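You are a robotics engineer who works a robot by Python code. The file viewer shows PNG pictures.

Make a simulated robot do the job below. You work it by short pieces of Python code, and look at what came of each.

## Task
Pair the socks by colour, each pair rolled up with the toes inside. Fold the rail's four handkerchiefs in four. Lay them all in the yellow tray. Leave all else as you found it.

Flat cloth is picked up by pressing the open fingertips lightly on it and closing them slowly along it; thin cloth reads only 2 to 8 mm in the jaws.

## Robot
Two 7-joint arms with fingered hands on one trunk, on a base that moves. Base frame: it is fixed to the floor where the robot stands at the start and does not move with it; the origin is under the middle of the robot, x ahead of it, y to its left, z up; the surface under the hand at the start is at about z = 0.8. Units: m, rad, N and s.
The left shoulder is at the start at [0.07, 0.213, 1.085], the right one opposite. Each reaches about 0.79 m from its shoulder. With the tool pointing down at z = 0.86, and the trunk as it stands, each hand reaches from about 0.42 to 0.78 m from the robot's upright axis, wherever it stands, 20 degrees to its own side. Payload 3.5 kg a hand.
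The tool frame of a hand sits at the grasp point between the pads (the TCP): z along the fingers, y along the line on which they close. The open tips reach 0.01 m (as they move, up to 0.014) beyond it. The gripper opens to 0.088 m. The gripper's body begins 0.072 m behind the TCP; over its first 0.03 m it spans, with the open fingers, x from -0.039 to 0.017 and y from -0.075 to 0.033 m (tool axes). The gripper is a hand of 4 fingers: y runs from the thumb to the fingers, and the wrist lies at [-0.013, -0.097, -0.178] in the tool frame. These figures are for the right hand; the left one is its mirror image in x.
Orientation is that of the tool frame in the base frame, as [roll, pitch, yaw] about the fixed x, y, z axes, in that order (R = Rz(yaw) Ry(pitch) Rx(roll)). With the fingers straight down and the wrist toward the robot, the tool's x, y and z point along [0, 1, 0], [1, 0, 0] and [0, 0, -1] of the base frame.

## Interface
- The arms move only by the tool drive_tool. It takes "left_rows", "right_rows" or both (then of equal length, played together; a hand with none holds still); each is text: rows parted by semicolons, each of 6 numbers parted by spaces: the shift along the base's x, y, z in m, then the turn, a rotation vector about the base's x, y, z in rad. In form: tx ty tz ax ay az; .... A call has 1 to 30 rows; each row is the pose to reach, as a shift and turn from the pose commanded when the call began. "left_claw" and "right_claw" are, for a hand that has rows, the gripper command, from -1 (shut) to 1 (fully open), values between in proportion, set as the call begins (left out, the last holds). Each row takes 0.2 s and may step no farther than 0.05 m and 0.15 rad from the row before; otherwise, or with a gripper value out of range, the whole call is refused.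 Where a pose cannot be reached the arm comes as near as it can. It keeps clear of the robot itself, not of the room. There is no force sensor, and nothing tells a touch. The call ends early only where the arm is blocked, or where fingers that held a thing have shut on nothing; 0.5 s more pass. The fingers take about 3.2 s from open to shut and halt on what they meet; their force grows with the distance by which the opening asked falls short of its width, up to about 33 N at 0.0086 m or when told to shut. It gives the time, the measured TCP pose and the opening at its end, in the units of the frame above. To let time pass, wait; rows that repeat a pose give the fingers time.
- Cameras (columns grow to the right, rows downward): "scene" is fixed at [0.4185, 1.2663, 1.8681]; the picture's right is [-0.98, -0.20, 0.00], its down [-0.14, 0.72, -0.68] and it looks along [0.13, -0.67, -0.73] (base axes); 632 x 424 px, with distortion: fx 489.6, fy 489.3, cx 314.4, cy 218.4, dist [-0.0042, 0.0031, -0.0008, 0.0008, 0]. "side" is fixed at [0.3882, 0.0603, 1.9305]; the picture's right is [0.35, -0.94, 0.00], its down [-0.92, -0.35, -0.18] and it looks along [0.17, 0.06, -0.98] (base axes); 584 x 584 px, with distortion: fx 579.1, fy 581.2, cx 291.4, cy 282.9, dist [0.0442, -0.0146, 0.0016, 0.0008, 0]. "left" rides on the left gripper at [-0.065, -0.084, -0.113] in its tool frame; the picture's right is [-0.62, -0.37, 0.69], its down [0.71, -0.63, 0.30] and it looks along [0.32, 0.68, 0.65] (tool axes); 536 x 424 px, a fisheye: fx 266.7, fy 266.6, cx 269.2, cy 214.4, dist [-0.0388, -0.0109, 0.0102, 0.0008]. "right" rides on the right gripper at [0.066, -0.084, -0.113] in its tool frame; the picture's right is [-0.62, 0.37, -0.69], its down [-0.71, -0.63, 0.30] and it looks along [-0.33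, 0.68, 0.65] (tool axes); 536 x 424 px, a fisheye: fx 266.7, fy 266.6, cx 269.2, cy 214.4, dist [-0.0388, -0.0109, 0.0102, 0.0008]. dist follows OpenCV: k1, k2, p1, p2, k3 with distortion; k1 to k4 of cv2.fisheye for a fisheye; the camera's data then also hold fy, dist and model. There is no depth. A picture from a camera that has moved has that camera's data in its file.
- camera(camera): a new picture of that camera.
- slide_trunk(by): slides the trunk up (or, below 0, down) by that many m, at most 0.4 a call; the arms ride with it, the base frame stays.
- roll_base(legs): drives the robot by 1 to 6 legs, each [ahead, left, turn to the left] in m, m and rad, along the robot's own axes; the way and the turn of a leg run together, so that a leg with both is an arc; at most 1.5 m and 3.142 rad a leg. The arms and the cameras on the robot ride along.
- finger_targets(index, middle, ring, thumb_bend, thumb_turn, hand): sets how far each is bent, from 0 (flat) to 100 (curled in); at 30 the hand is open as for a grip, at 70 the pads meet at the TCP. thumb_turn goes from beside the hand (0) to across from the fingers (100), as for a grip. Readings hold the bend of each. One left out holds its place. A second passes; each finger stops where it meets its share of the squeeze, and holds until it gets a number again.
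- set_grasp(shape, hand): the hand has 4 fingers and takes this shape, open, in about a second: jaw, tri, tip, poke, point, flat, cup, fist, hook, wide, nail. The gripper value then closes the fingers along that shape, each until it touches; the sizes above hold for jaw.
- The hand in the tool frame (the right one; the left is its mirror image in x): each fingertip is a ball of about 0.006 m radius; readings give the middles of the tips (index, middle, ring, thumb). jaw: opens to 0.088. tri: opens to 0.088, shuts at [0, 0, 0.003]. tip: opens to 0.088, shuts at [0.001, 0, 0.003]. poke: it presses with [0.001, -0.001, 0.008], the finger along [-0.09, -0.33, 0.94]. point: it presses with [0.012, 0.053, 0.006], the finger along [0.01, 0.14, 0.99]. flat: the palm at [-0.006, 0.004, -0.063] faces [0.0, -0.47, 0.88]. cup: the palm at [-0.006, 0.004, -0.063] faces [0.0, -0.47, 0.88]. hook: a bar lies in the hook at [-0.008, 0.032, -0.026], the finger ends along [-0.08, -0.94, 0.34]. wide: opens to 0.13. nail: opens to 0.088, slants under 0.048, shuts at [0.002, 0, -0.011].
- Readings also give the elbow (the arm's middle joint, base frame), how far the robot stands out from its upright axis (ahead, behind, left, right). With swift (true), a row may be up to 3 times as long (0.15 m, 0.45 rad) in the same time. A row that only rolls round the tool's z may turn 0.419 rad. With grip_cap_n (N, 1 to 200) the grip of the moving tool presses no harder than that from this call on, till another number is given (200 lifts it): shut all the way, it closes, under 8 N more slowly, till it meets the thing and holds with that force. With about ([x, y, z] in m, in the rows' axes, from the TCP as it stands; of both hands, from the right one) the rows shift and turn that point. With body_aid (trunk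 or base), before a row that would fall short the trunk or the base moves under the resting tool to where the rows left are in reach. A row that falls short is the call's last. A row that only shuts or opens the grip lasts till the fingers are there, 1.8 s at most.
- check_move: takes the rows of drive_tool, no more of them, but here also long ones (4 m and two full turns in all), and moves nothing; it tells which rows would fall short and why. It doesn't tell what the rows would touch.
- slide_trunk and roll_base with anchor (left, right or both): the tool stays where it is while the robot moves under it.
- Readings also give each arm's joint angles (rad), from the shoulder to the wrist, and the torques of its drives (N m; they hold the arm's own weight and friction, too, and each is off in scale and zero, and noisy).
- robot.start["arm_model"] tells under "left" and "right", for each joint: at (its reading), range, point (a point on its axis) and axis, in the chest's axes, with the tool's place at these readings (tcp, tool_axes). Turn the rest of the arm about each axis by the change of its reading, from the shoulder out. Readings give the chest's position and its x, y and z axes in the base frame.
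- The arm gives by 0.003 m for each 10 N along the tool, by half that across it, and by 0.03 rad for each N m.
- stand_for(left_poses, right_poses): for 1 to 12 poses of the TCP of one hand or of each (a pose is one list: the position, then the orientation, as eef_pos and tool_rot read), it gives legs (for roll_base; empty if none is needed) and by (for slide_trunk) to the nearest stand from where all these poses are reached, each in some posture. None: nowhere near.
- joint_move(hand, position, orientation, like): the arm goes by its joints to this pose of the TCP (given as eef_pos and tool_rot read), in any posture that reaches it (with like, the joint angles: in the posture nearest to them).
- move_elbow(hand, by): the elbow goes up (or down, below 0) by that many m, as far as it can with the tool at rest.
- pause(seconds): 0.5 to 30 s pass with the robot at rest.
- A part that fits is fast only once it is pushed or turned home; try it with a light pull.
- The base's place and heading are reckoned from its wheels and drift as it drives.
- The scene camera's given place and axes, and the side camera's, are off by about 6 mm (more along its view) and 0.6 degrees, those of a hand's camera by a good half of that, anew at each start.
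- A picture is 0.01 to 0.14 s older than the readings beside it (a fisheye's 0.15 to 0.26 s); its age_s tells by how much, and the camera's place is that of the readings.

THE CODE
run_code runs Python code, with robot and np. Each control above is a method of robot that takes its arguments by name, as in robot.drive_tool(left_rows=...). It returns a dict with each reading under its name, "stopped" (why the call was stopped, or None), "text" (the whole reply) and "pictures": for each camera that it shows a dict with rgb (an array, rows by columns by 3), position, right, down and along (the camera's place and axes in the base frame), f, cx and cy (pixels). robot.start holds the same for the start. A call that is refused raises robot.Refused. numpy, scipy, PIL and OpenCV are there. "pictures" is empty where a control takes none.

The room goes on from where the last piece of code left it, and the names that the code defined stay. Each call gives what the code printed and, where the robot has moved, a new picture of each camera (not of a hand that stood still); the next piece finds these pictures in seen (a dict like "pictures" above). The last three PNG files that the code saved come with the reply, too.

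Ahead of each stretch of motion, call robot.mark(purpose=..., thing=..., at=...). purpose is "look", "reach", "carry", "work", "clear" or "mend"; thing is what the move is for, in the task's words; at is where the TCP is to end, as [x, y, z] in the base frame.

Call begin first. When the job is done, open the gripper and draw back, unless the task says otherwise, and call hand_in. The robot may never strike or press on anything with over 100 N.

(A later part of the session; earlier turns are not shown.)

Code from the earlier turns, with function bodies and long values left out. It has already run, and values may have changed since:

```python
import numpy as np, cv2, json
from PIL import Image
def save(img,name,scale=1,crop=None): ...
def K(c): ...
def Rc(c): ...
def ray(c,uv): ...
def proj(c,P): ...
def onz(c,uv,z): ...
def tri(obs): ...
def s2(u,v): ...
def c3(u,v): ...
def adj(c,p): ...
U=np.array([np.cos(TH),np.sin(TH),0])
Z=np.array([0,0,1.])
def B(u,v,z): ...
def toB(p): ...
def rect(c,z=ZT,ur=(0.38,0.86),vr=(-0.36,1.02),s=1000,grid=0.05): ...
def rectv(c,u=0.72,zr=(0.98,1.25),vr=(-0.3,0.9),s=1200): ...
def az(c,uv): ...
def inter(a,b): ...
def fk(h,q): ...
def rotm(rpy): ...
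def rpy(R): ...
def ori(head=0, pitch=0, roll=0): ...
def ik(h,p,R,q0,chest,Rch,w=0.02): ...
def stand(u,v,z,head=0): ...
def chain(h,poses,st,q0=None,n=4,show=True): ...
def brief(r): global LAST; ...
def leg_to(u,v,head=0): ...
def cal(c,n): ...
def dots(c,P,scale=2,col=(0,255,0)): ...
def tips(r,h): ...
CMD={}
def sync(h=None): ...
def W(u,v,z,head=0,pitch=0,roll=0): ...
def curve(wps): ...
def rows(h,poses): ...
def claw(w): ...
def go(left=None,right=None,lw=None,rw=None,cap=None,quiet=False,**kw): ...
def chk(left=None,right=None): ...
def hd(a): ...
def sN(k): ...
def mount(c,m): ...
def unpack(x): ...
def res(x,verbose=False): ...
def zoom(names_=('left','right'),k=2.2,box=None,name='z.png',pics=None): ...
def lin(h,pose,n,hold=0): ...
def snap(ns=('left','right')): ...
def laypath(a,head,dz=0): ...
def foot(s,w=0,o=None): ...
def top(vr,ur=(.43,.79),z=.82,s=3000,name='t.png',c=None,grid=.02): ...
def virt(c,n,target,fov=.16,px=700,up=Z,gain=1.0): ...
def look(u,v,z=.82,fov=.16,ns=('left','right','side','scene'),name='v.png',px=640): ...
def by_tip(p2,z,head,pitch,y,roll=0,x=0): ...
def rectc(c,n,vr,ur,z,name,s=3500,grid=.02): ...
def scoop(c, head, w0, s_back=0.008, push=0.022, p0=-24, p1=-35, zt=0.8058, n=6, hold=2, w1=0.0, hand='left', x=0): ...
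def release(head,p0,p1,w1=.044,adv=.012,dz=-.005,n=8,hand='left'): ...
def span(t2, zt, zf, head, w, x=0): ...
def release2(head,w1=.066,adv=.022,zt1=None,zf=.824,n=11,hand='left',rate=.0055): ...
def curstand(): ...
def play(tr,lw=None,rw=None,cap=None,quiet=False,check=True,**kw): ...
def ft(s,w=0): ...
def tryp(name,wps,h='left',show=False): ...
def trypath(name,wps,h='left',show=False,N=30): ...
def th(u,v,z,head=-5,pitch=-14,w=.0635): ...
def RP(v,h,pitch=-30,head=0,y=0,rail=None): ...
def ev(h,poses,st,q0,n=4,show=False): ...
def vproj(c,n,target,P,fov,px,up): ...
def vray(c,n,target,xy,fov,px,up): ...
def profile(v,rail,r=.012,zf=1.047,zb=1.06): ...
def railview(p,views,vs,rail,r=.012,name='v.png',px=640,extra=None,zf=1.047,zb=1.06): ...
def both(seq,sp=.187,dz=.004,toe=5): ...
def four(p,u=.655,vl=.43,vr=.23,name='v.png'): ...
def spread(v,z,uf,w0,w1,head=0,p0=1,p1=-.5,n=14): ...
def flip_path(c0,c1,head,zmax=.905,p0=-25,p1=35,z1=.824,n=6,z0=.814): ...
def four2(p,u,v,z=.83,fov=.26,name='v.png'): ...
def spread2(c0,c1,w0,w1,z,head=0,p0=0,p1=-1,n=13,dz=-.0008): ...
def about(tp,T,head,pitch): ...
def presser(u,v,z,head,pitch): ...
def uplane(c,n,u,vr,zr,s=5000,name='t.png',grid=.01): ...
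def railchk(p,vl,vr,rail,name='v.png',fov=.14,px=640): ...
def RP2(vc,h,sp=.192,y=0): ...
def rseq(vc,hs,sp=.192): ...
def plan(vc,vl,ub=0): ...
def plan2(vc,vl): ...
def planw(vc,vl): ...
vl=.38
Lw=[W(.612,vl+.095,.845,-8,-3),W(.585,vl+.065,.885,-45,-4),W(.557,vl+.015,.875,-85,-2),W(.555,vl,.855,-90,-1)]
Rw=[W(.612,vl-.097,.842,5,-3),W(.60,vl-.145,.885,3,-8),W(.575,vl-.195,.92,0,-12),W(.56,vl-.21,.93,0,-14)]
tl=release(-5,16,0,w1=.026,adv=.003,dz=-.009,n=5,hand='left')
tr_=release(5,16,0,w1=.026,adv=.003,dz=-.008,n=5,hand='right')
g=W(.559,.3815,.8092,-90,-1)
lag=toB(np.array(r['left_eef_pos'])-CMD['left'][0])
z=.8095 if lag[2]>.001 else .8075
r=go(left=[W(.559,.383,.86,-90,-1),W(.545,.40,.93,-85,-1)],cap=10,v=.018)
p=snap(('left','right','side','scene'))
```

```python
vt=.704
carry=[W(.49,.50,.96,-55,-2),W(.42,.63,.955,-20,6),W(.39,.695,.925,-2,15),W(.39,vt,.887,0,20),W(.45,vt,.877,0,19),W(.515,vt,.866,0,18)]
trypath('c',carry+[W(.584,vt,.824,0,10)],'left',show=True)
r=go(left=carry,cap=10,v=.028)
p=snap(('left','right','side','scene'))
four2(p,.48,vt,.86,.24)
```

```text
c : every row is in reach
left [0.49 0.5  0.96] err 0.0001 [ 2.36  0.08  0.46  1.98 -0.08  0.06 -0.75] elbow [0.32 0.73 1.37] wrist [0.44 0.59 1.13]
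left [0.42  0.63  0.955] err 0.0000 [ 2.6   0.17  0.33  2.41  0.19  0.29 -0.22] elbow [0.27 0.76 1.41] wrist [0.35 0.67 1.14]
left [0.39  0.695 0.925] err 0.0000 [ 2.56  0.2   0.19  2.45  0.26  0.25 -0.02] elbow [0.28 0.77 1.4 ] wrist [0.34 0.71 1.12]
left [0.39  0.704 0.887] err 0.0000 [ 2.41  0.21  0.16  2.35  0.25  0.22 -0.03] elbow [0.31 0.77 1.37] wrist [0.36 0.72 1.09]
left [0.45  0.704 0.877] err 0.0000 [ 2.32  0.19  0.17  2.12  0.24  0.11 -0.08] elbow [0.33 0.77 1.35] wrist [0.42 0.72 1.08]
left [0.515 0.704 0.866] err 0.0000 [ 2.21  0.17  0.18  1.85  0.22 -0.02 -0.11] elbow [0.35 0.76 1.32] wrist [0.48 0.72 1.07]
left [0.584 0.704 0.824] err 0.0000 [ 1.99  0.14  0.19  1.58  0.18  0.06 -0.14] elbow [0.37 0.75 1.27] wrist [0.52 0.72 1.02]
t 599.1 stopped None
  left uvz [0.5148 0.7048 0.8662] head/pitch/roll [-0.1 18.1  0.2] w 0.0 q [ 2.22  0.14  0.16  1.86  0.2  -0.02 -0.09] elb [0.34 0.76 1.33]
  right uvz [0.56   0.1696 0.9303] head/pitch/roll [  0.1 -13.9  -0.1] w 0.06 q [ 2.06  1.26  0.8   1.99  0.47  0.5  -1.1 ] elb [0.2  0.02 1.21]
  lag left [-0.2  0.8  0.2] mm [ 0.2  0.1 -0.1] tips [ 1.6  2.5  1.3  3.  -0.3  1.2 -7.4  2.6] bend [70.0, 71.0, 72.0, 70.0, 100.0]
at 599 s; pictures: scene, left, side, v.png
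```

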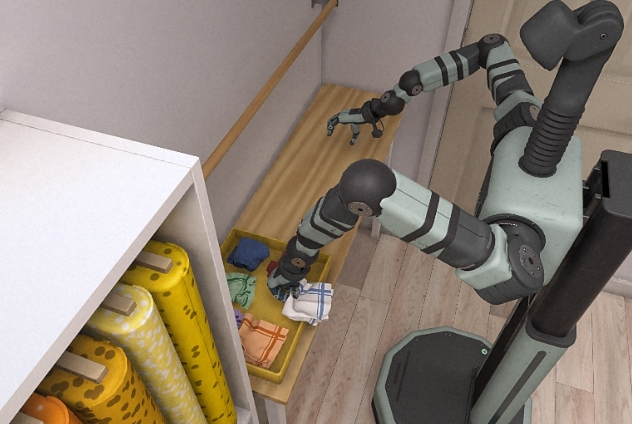

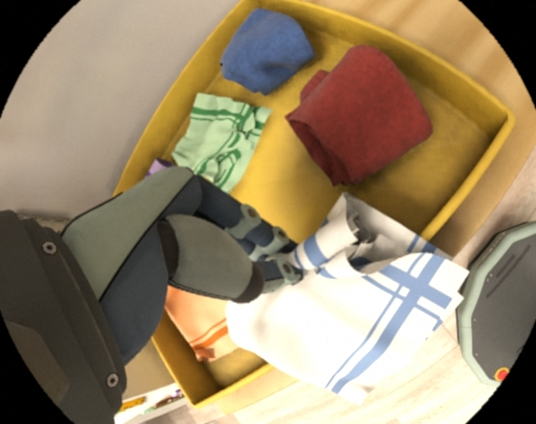

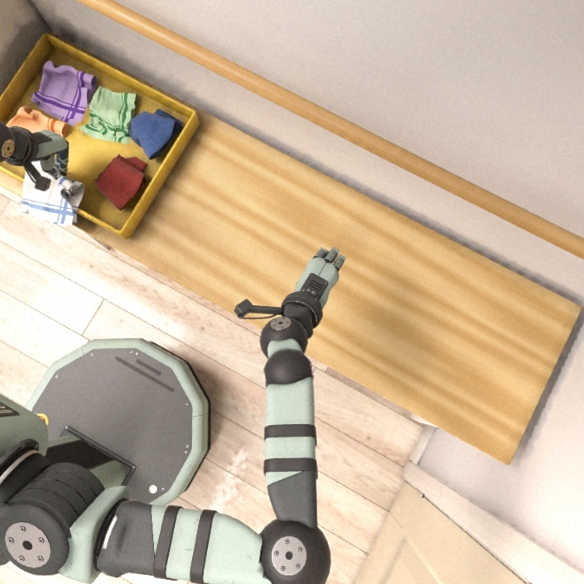

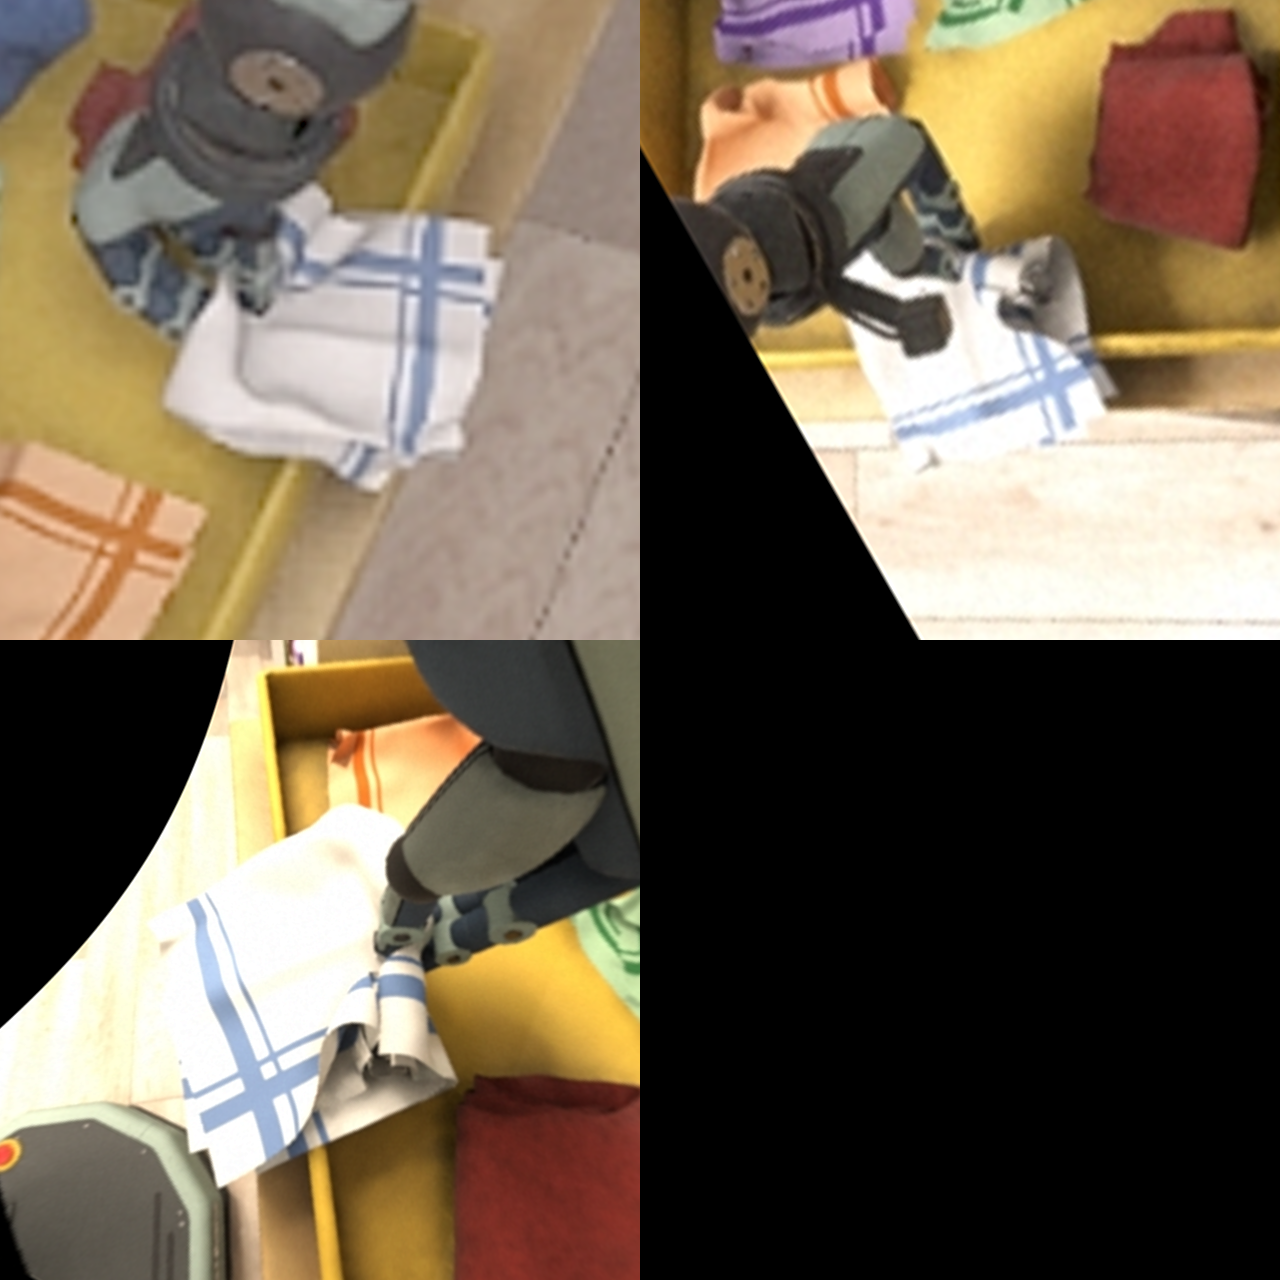

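```python
lay=[W(.557,.706,.85,-3,16),W(.581,.707,.833,-4,13),W(.588,.707,.824,-4,10)]
r=go(left=lay,cap=10,v=.016)
p=snap(('left','right','side','scene'))
four2(p,.55,vt,.82,.24)
print(np.round(toB(tips(r,'left')),4))
```

```text
t 601.5 stopped None
  left uvz [0.5886 0.7069 0.8238] head/pitch/roll [-3.9 10.2  0.1] w 0.0 q [ 2.    0.13  0.15  1.57  0.11  0.04 -0.2 ] elb [0.37 0.75 1.27]
  right uvz [0.5601 0.1695 0.9302] head/pitch/roll [  0.1 -13.9  -0.1] w 0.06 q [ 2.06  1.26  0.8   1.99  0.47  0.5  -1.1 ] elb [0.2  0.02 1.21]
  lag left [ 0.6 -0.1 -0.2] mm [0.1 0.2 0.1] tips [ 1.6  2.5  1.3  3.  -1.7 -0.2 -7.4  2.6] bend [70.0, 71.0, 72.0, 70.0, 100.0]
[[0.5893 0.7009 0.821 ]
 [0.59   0.7164 0.8206]
 [0.5885 0.7301 0.8243]
 [0.5809 0.708  0.8225]]
at 602 s; pictures: scene, left, side, v.png
```

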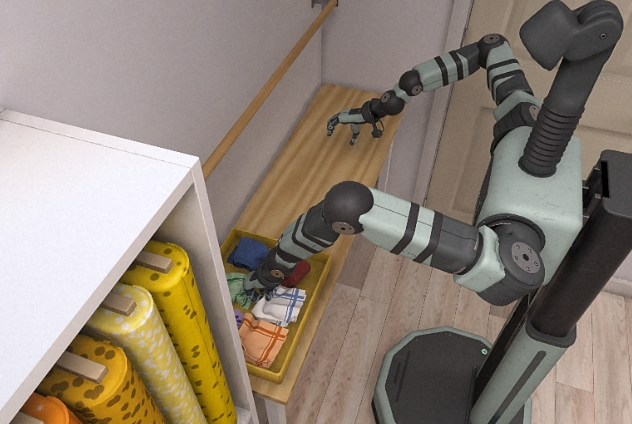

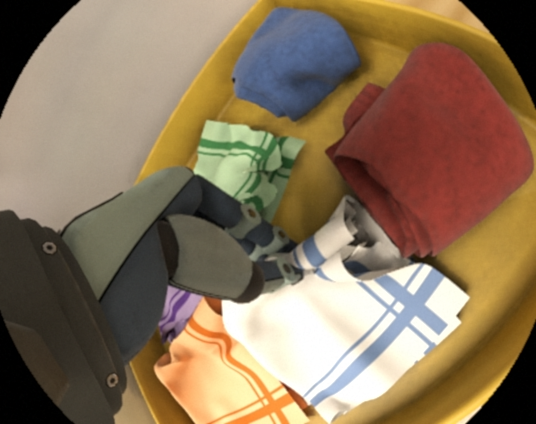

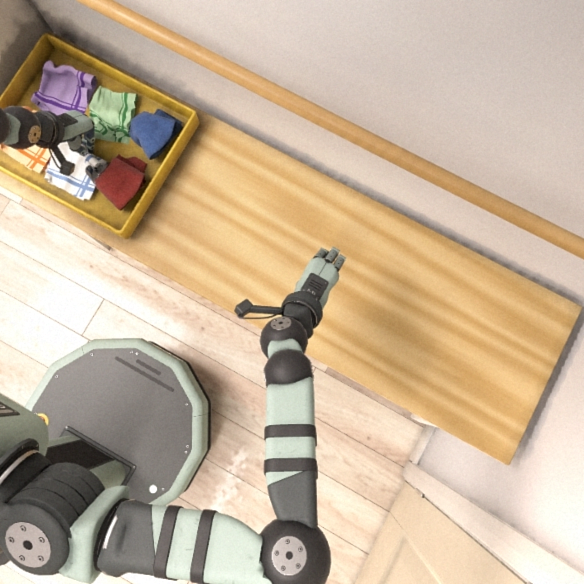

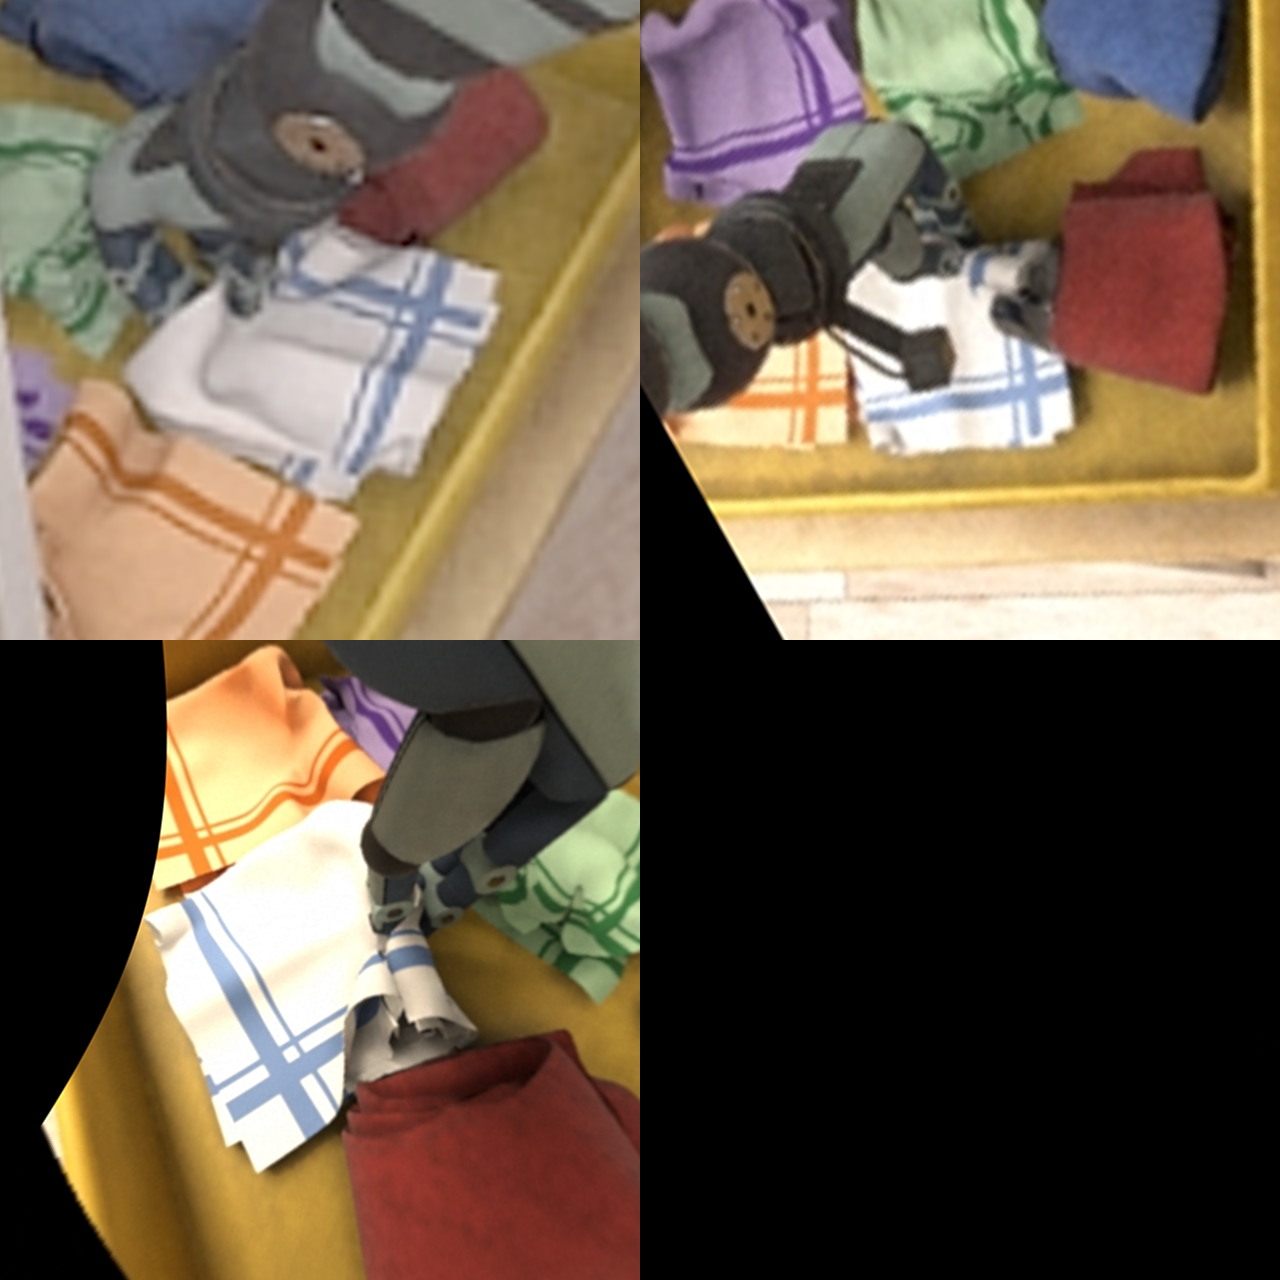

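```python
R_=CMD['left'][1]; t=toB(CMD['left'][0]+R_@np.array([0,-.0075,.003]))
tr=release(-4,10,-14,w1=.028,adv=.002,dz=.8135-t[2],n=6)
robot.mark(purpose='work',thing='white handkerchief',at=tr[-1][0].tolist())
r=play({'left':tr},lw=.028,cap=10)
p0=snap(('left','side'))
robot.mark(purpose='clear',thing='white handkerchief',at=W(.62,.77,.90)[0].tolist())
r=go(left=[W(.605,.708,.855,-3,-12),W(.62,.77,.90,0,-4)],cap=10,v=.025)
p=snap(('left','right','side','scene'))
top((.52,.93),(.44,.78),z=.812,s=2800,name='t.png',c=p['side']);
ims=[virt(p['scene'],'scene',B(.57,.71,.81),.22,640,up=Z,gain=1.2),virt(p0['left'],'left',B(.57,.69,.815),.16,640,up=Z,gain=.6),virt(p['left'],'left',B(.56,.70,.815),.2,640,up=U,gain=.6),virt(p['side'],'side',B(.56,.70,.815),.18,640,up=U,gain=.6)]
Image.fromarray(np.vstack([np.hstack(ims[:2]),np.hstack(ims[2:])])).save('v.png')
```

```text
t 603.2 stopped None
  left uvz [0.6012 0.7063 0.8229] head/pitch/roll [ -3.8 -13.9   0.1] w 0.0286 q [ 1.94  0.2   0.13  1.75 -0.04  0.68 -0.3 ] elb [0.37 0.77 1.25]
  right uvz [0.5598 0.1697 0.9304] head/pitch/roll [  0.1 -13.9  -0.1] w 0.06 q [ 2.06  1.26  0.8   1.99  0.47  0.5  -1.1 ] elb [0.2  0.02 1.21]
  lag left [-0.   0.2  1.5] mm [0.1 0.1 0.2] tips [ 19.9   2.7  20.3   3.   19.8   1.2 -21.6   2.3] bend [57.0, 58.0, 57.0, 57.0, 100.0]
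t 605.1 stopped None
  left uvz [0.6202 0.7702 0.8997] head/pitch/roll [-0.2 -4.   0. ] w 0.029 q [ 2.19  0.29  0.07  1.7   0.04  0.22 -0.29] elb [0.34 0.8  1.31]
  right uvz [0.5603 0.17   0.9303] head/pitch/roll [  0.1 -13.9  -0.1] w 0.06 q [ 2.06  1.26  0.8   1.99  0.47  0.5  -1.1 ] elb [0.2  0.02 1.21]
  lag left [ 0.2  0.2 -0.3] mm [ 0.   0.  -0.2] tips [ 19.9   2.7  20.3   3.   19.8   1.2 -21.6   2. ] bend [57.0, 58.0, 57.0, 57.0, 100.0]
at 605 s; pictures: scene, left, side, t.png, v.png
```

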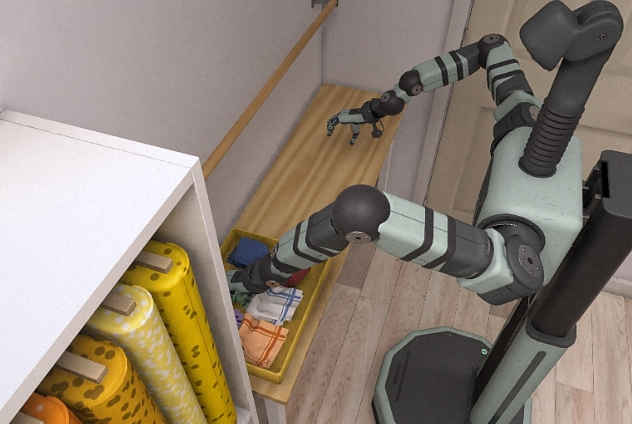

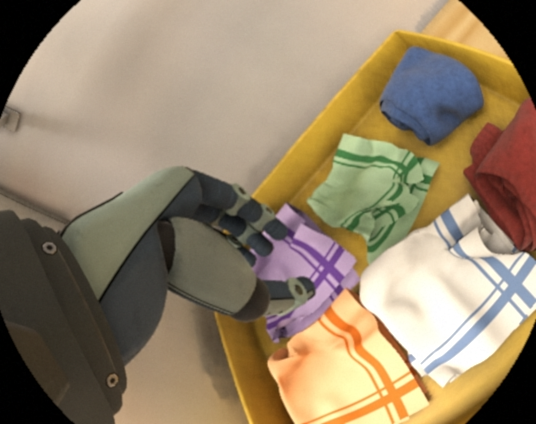

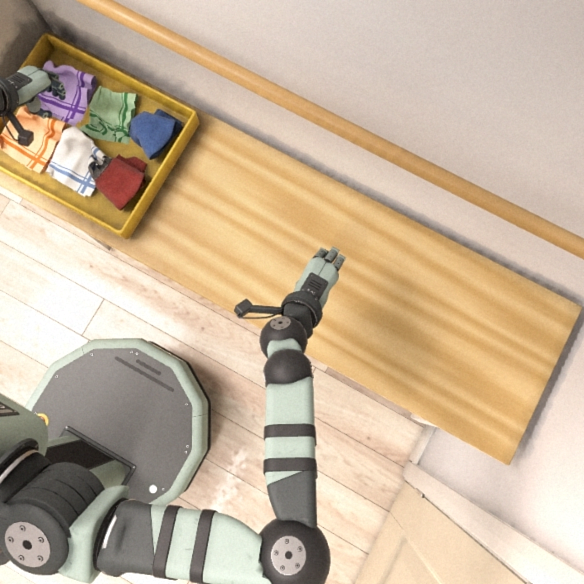

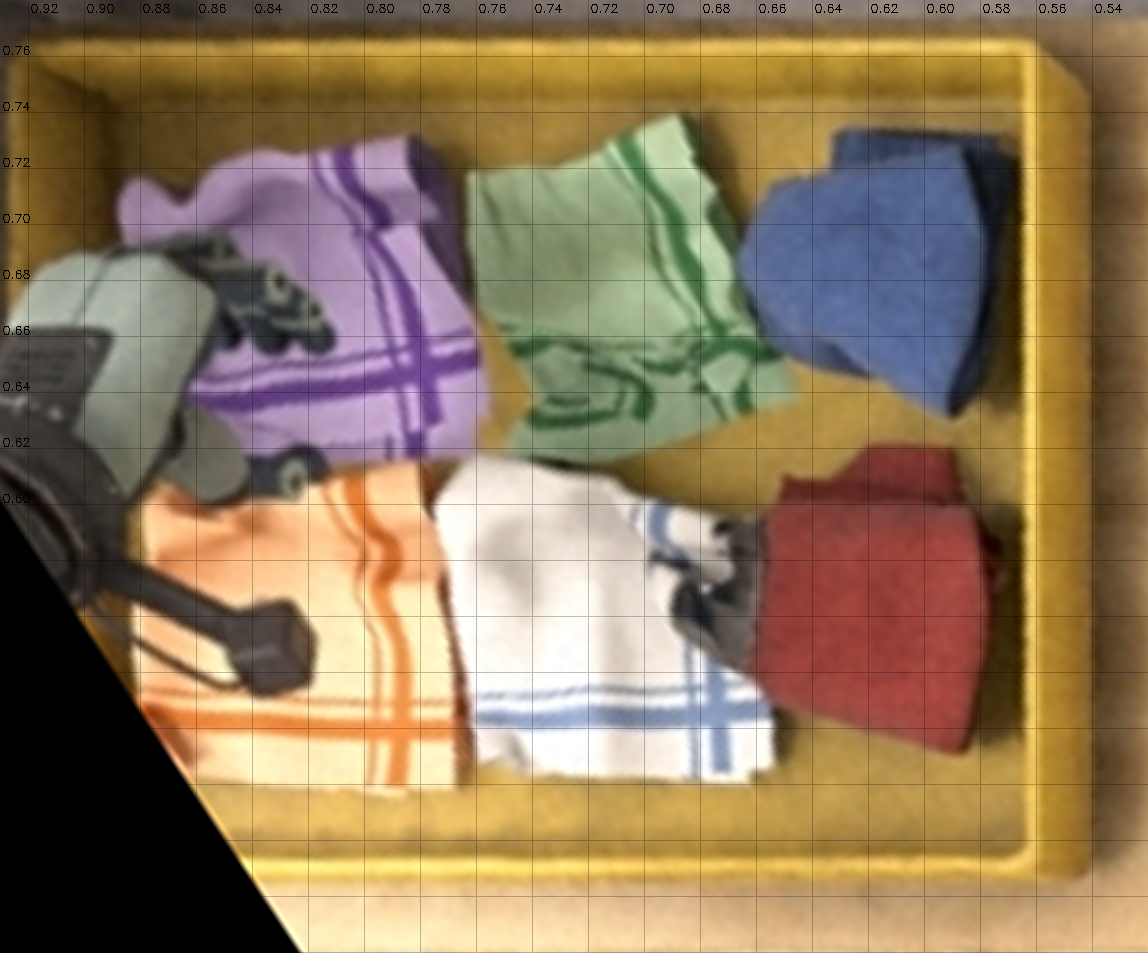

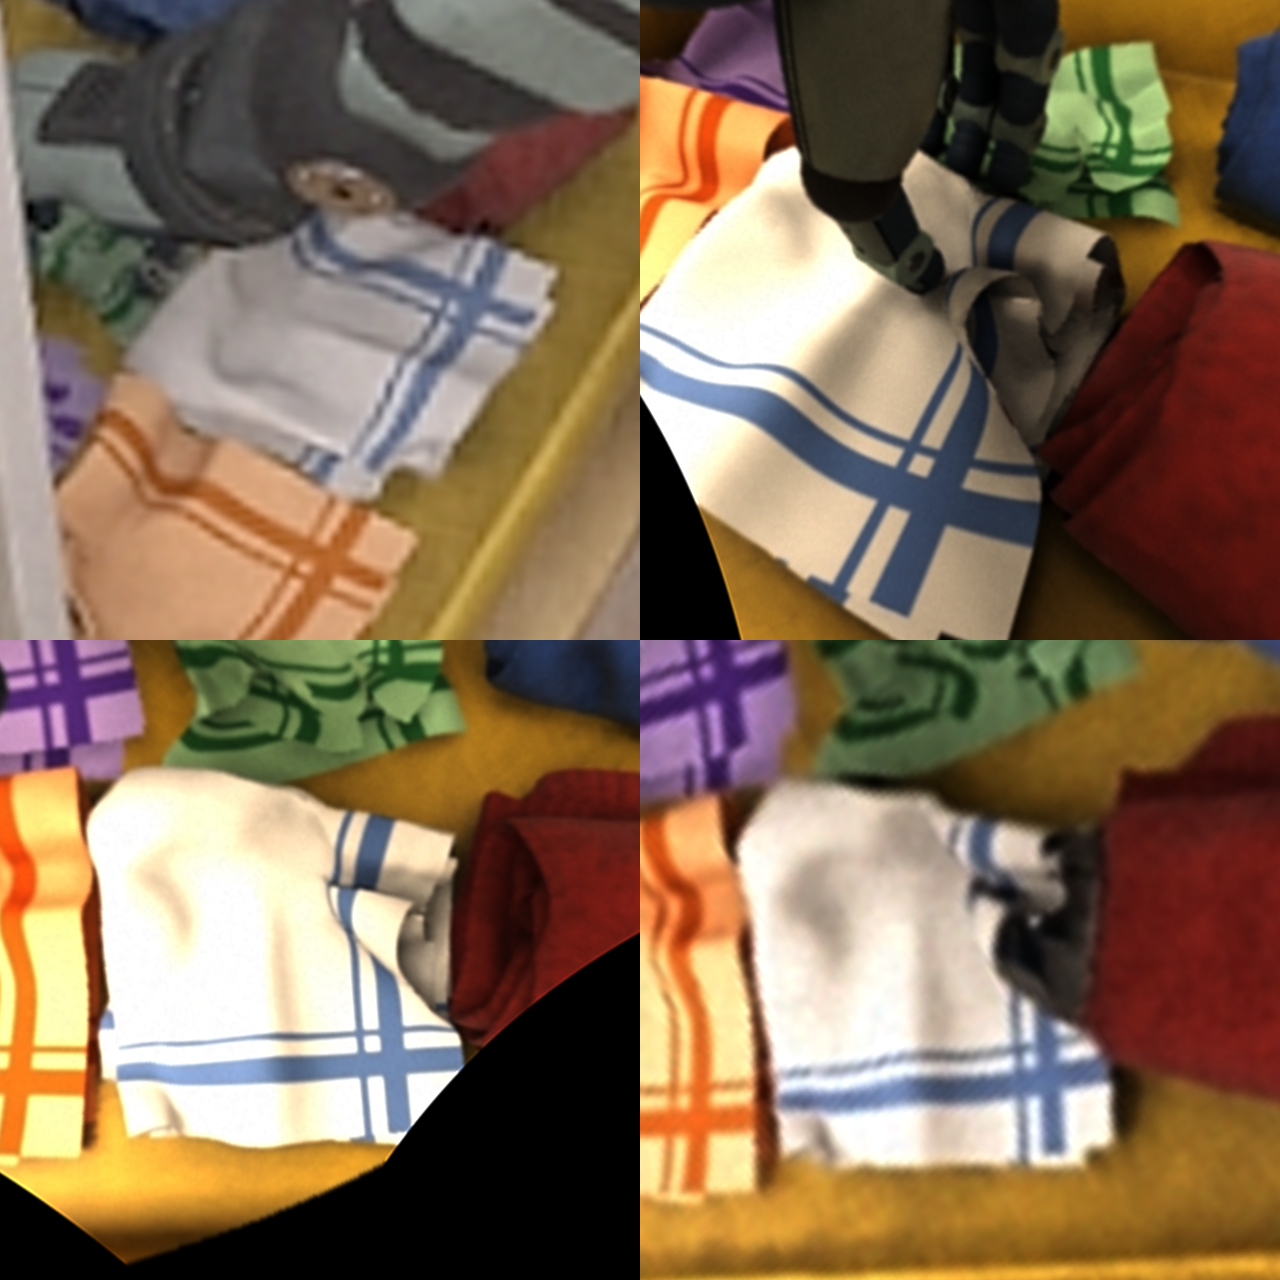

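```python
a=rect(cal(p['left'],'left'),z=.812,ur=(.47,.78),vr=(.62,.92),s=3300,grid=.02)
a=(255*(a/255.)**(1/.8)).astype(np.uint8)
Image.fromarray(a).save('t.png')
print(toB(cal(p['left'],'left')['position']),toB(cal(p['side'],'side')['position']))
```

```text
[0.5307 0.709  1.0058] [0.3704 0.1174 1.9294]
at 605 s; pictures: t.png
```

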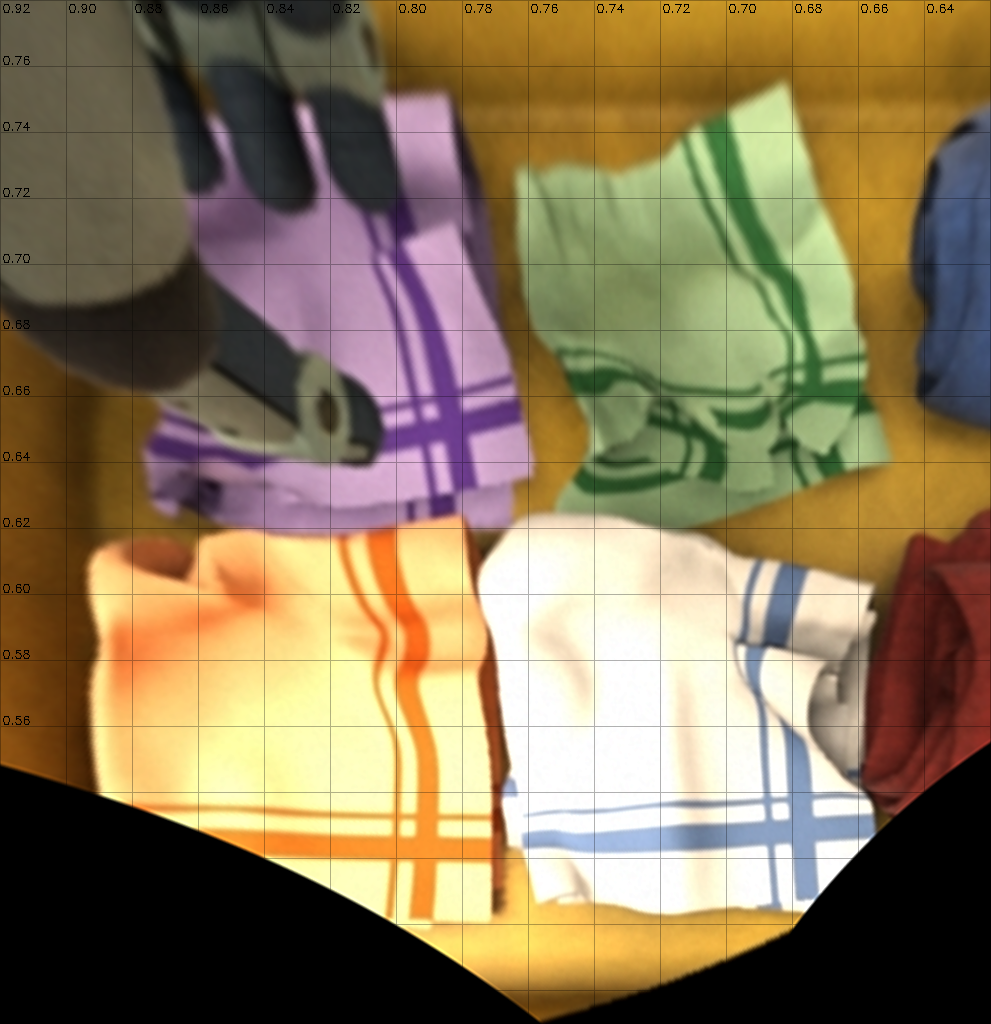

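```python
robot.mark(purpose='mend',thing='white handkerchief',at=W(.567,.672,.817)[0].tolist())
r=go(left=[W(.575,.725,.865,0,-6),W(.562,.708,.828,0,-8)],lw=0,cap=10,n=8,quiet=True)
r=go(left=[W(.563,.695,.825,0,-8),W(.567,.674,.824,0,-8),W(.568,.672,.8165,0,-8)],cap=10,v=.008)
p=snap(('left','right','side','scene'))
ims=[virt(p['scene'],'scene',B(.57,.71,.81),.22,640,up=Z,gain=1.2),virt(p['left'],'left',B(.56,.69,.815),.16,640,up=Z,gain=.7),virt(p['side'],'side',B(.56,.70,.815),.18,640,up=U,gain=.7)]
Image.fromarray(np.hstack(ims)).save('v.png')
```

```text
t 609.3 stopped None
  left uvz [0.5683 0.6716 0.8176] head/pitch/roll [-0.1 -7.8  0.3] w 0.0 q [ 1.97  0.1   0.25  1.83  0.24  0.64 -0.05] elb [0.37 0.74 1.26]
  right uvz [0.5601 0.1697 0.9304] head/pitch/roll [  0.2 -13.9  -0.1] w 0.06 q [ 2.06  1.26  0.8   1.99  0.47  0.5  -1.1 ] elb [0.2  0.02 1.21]
  lag left [ 0.3 -0.4  1.1] mm [ 0.3  0.2 -0.1] tips [ 0.7  2.9  1.7  3.6 -0.8 -0.6 -0.6  0.7] bend [71.0, 71.0, 72.0, 70.0, 100.0]
at 610 s; pictures: scene, left, side, v.png
```

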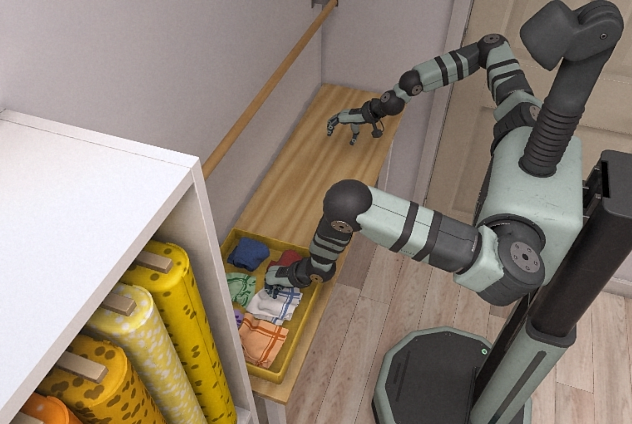

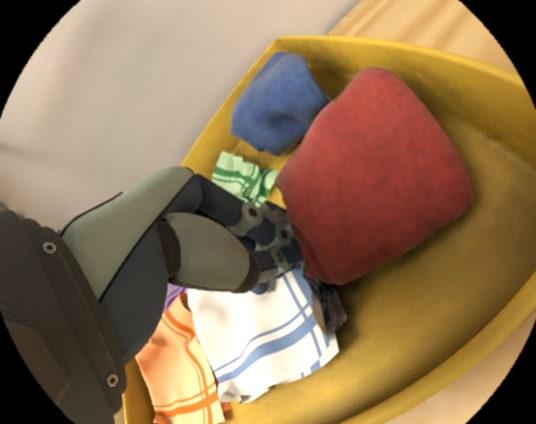

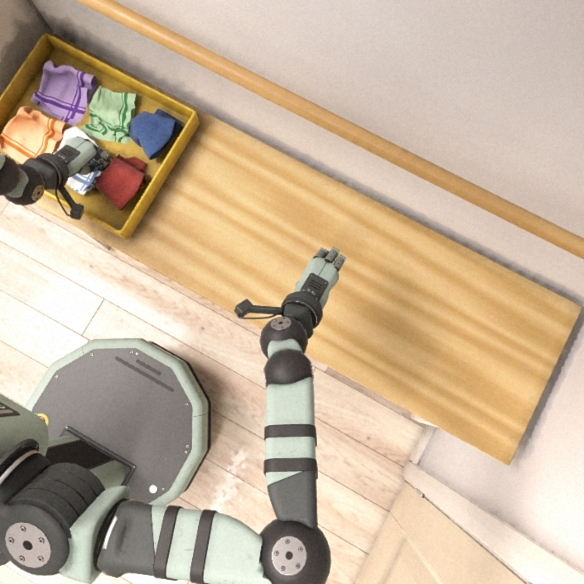

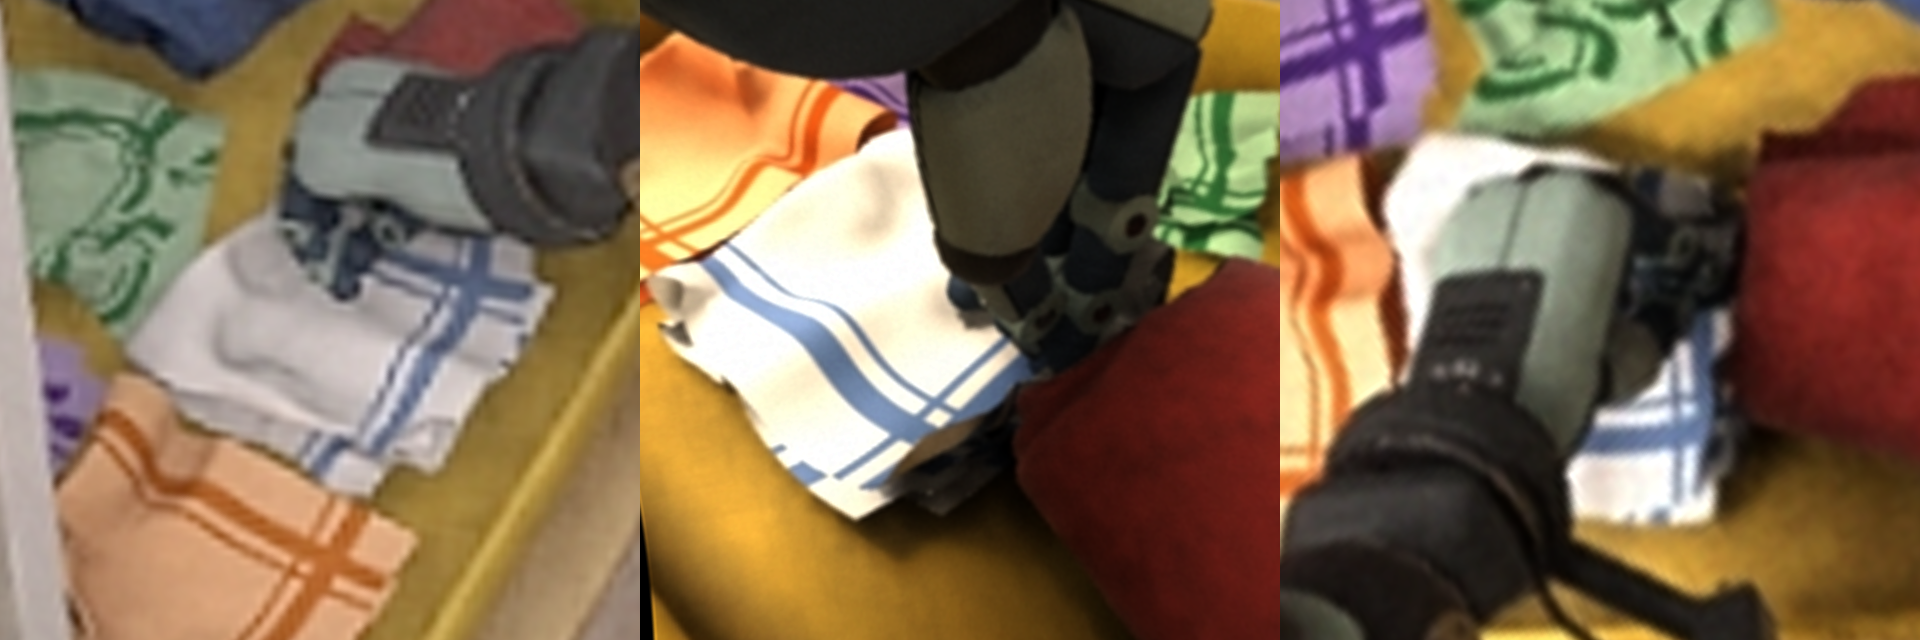

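```python
robot.mark(purpose='clear',thing='white handkerchief',at=W(.60,.76,.92)[0].tolist())
r=go(left=[W(.568,.674,.855,0,-8),W(.60,.76,.92,0,-4)],cap=10,v=.025)
p=snap(('left','right','side','scene'))
top((.52,.93),(.44,.78),z=.812,s=2800,name='t.png',c=p['side']);
ims=[virt(p['scene'],'scene',B(.57,.71,.81),.22,640,up=Z,gain=1.2),virt(p['left'],'left',B(.68,.70,.815),.17,640,up=U,gain=.9),virt(p['left'],'left',B(.56,.70,.815),.2,640,up=U,gain=.6),virt(p['side'],'side',B(.56,.70,.815),.18,640,up=U,gain=.6)]
Image.fromarray(np.vstack([np.hstack(ims[:2]),np.hstack(ims[2:])])).save('v.png')
```

```text
t 612.1 stopped None
  left uvz [0.6004 0.7601 0.9199] head/pitch/roll [-0.  -4.2 -0.1] w 0.0 q [ 2.28  0.31  0.1   1.82  0.09  0.26 -0.29] elb [0.32 0.81 1.34]
  right uvz [0.5602 0.17   0.9303] head/pitch/roll [  0.1 -13.9  -0.1] w 0.06 q [ 2.06  1.26  0.8   1.99  0.47  0.5  -1.1 ] elb [0.2  0.02 1.21]
  lag left [ 0.4  0.1 -0.1] mm [-0.1 -0.2 -0. ] tips [ 2.3  4.   1.7  2.5  1.1 -0.4 -3.5  0.8] bend [70.0, 71.0, 71.0, 71.0, 100.0]
at 612 s; pictures: scene, left, side, t.png, v.png
```

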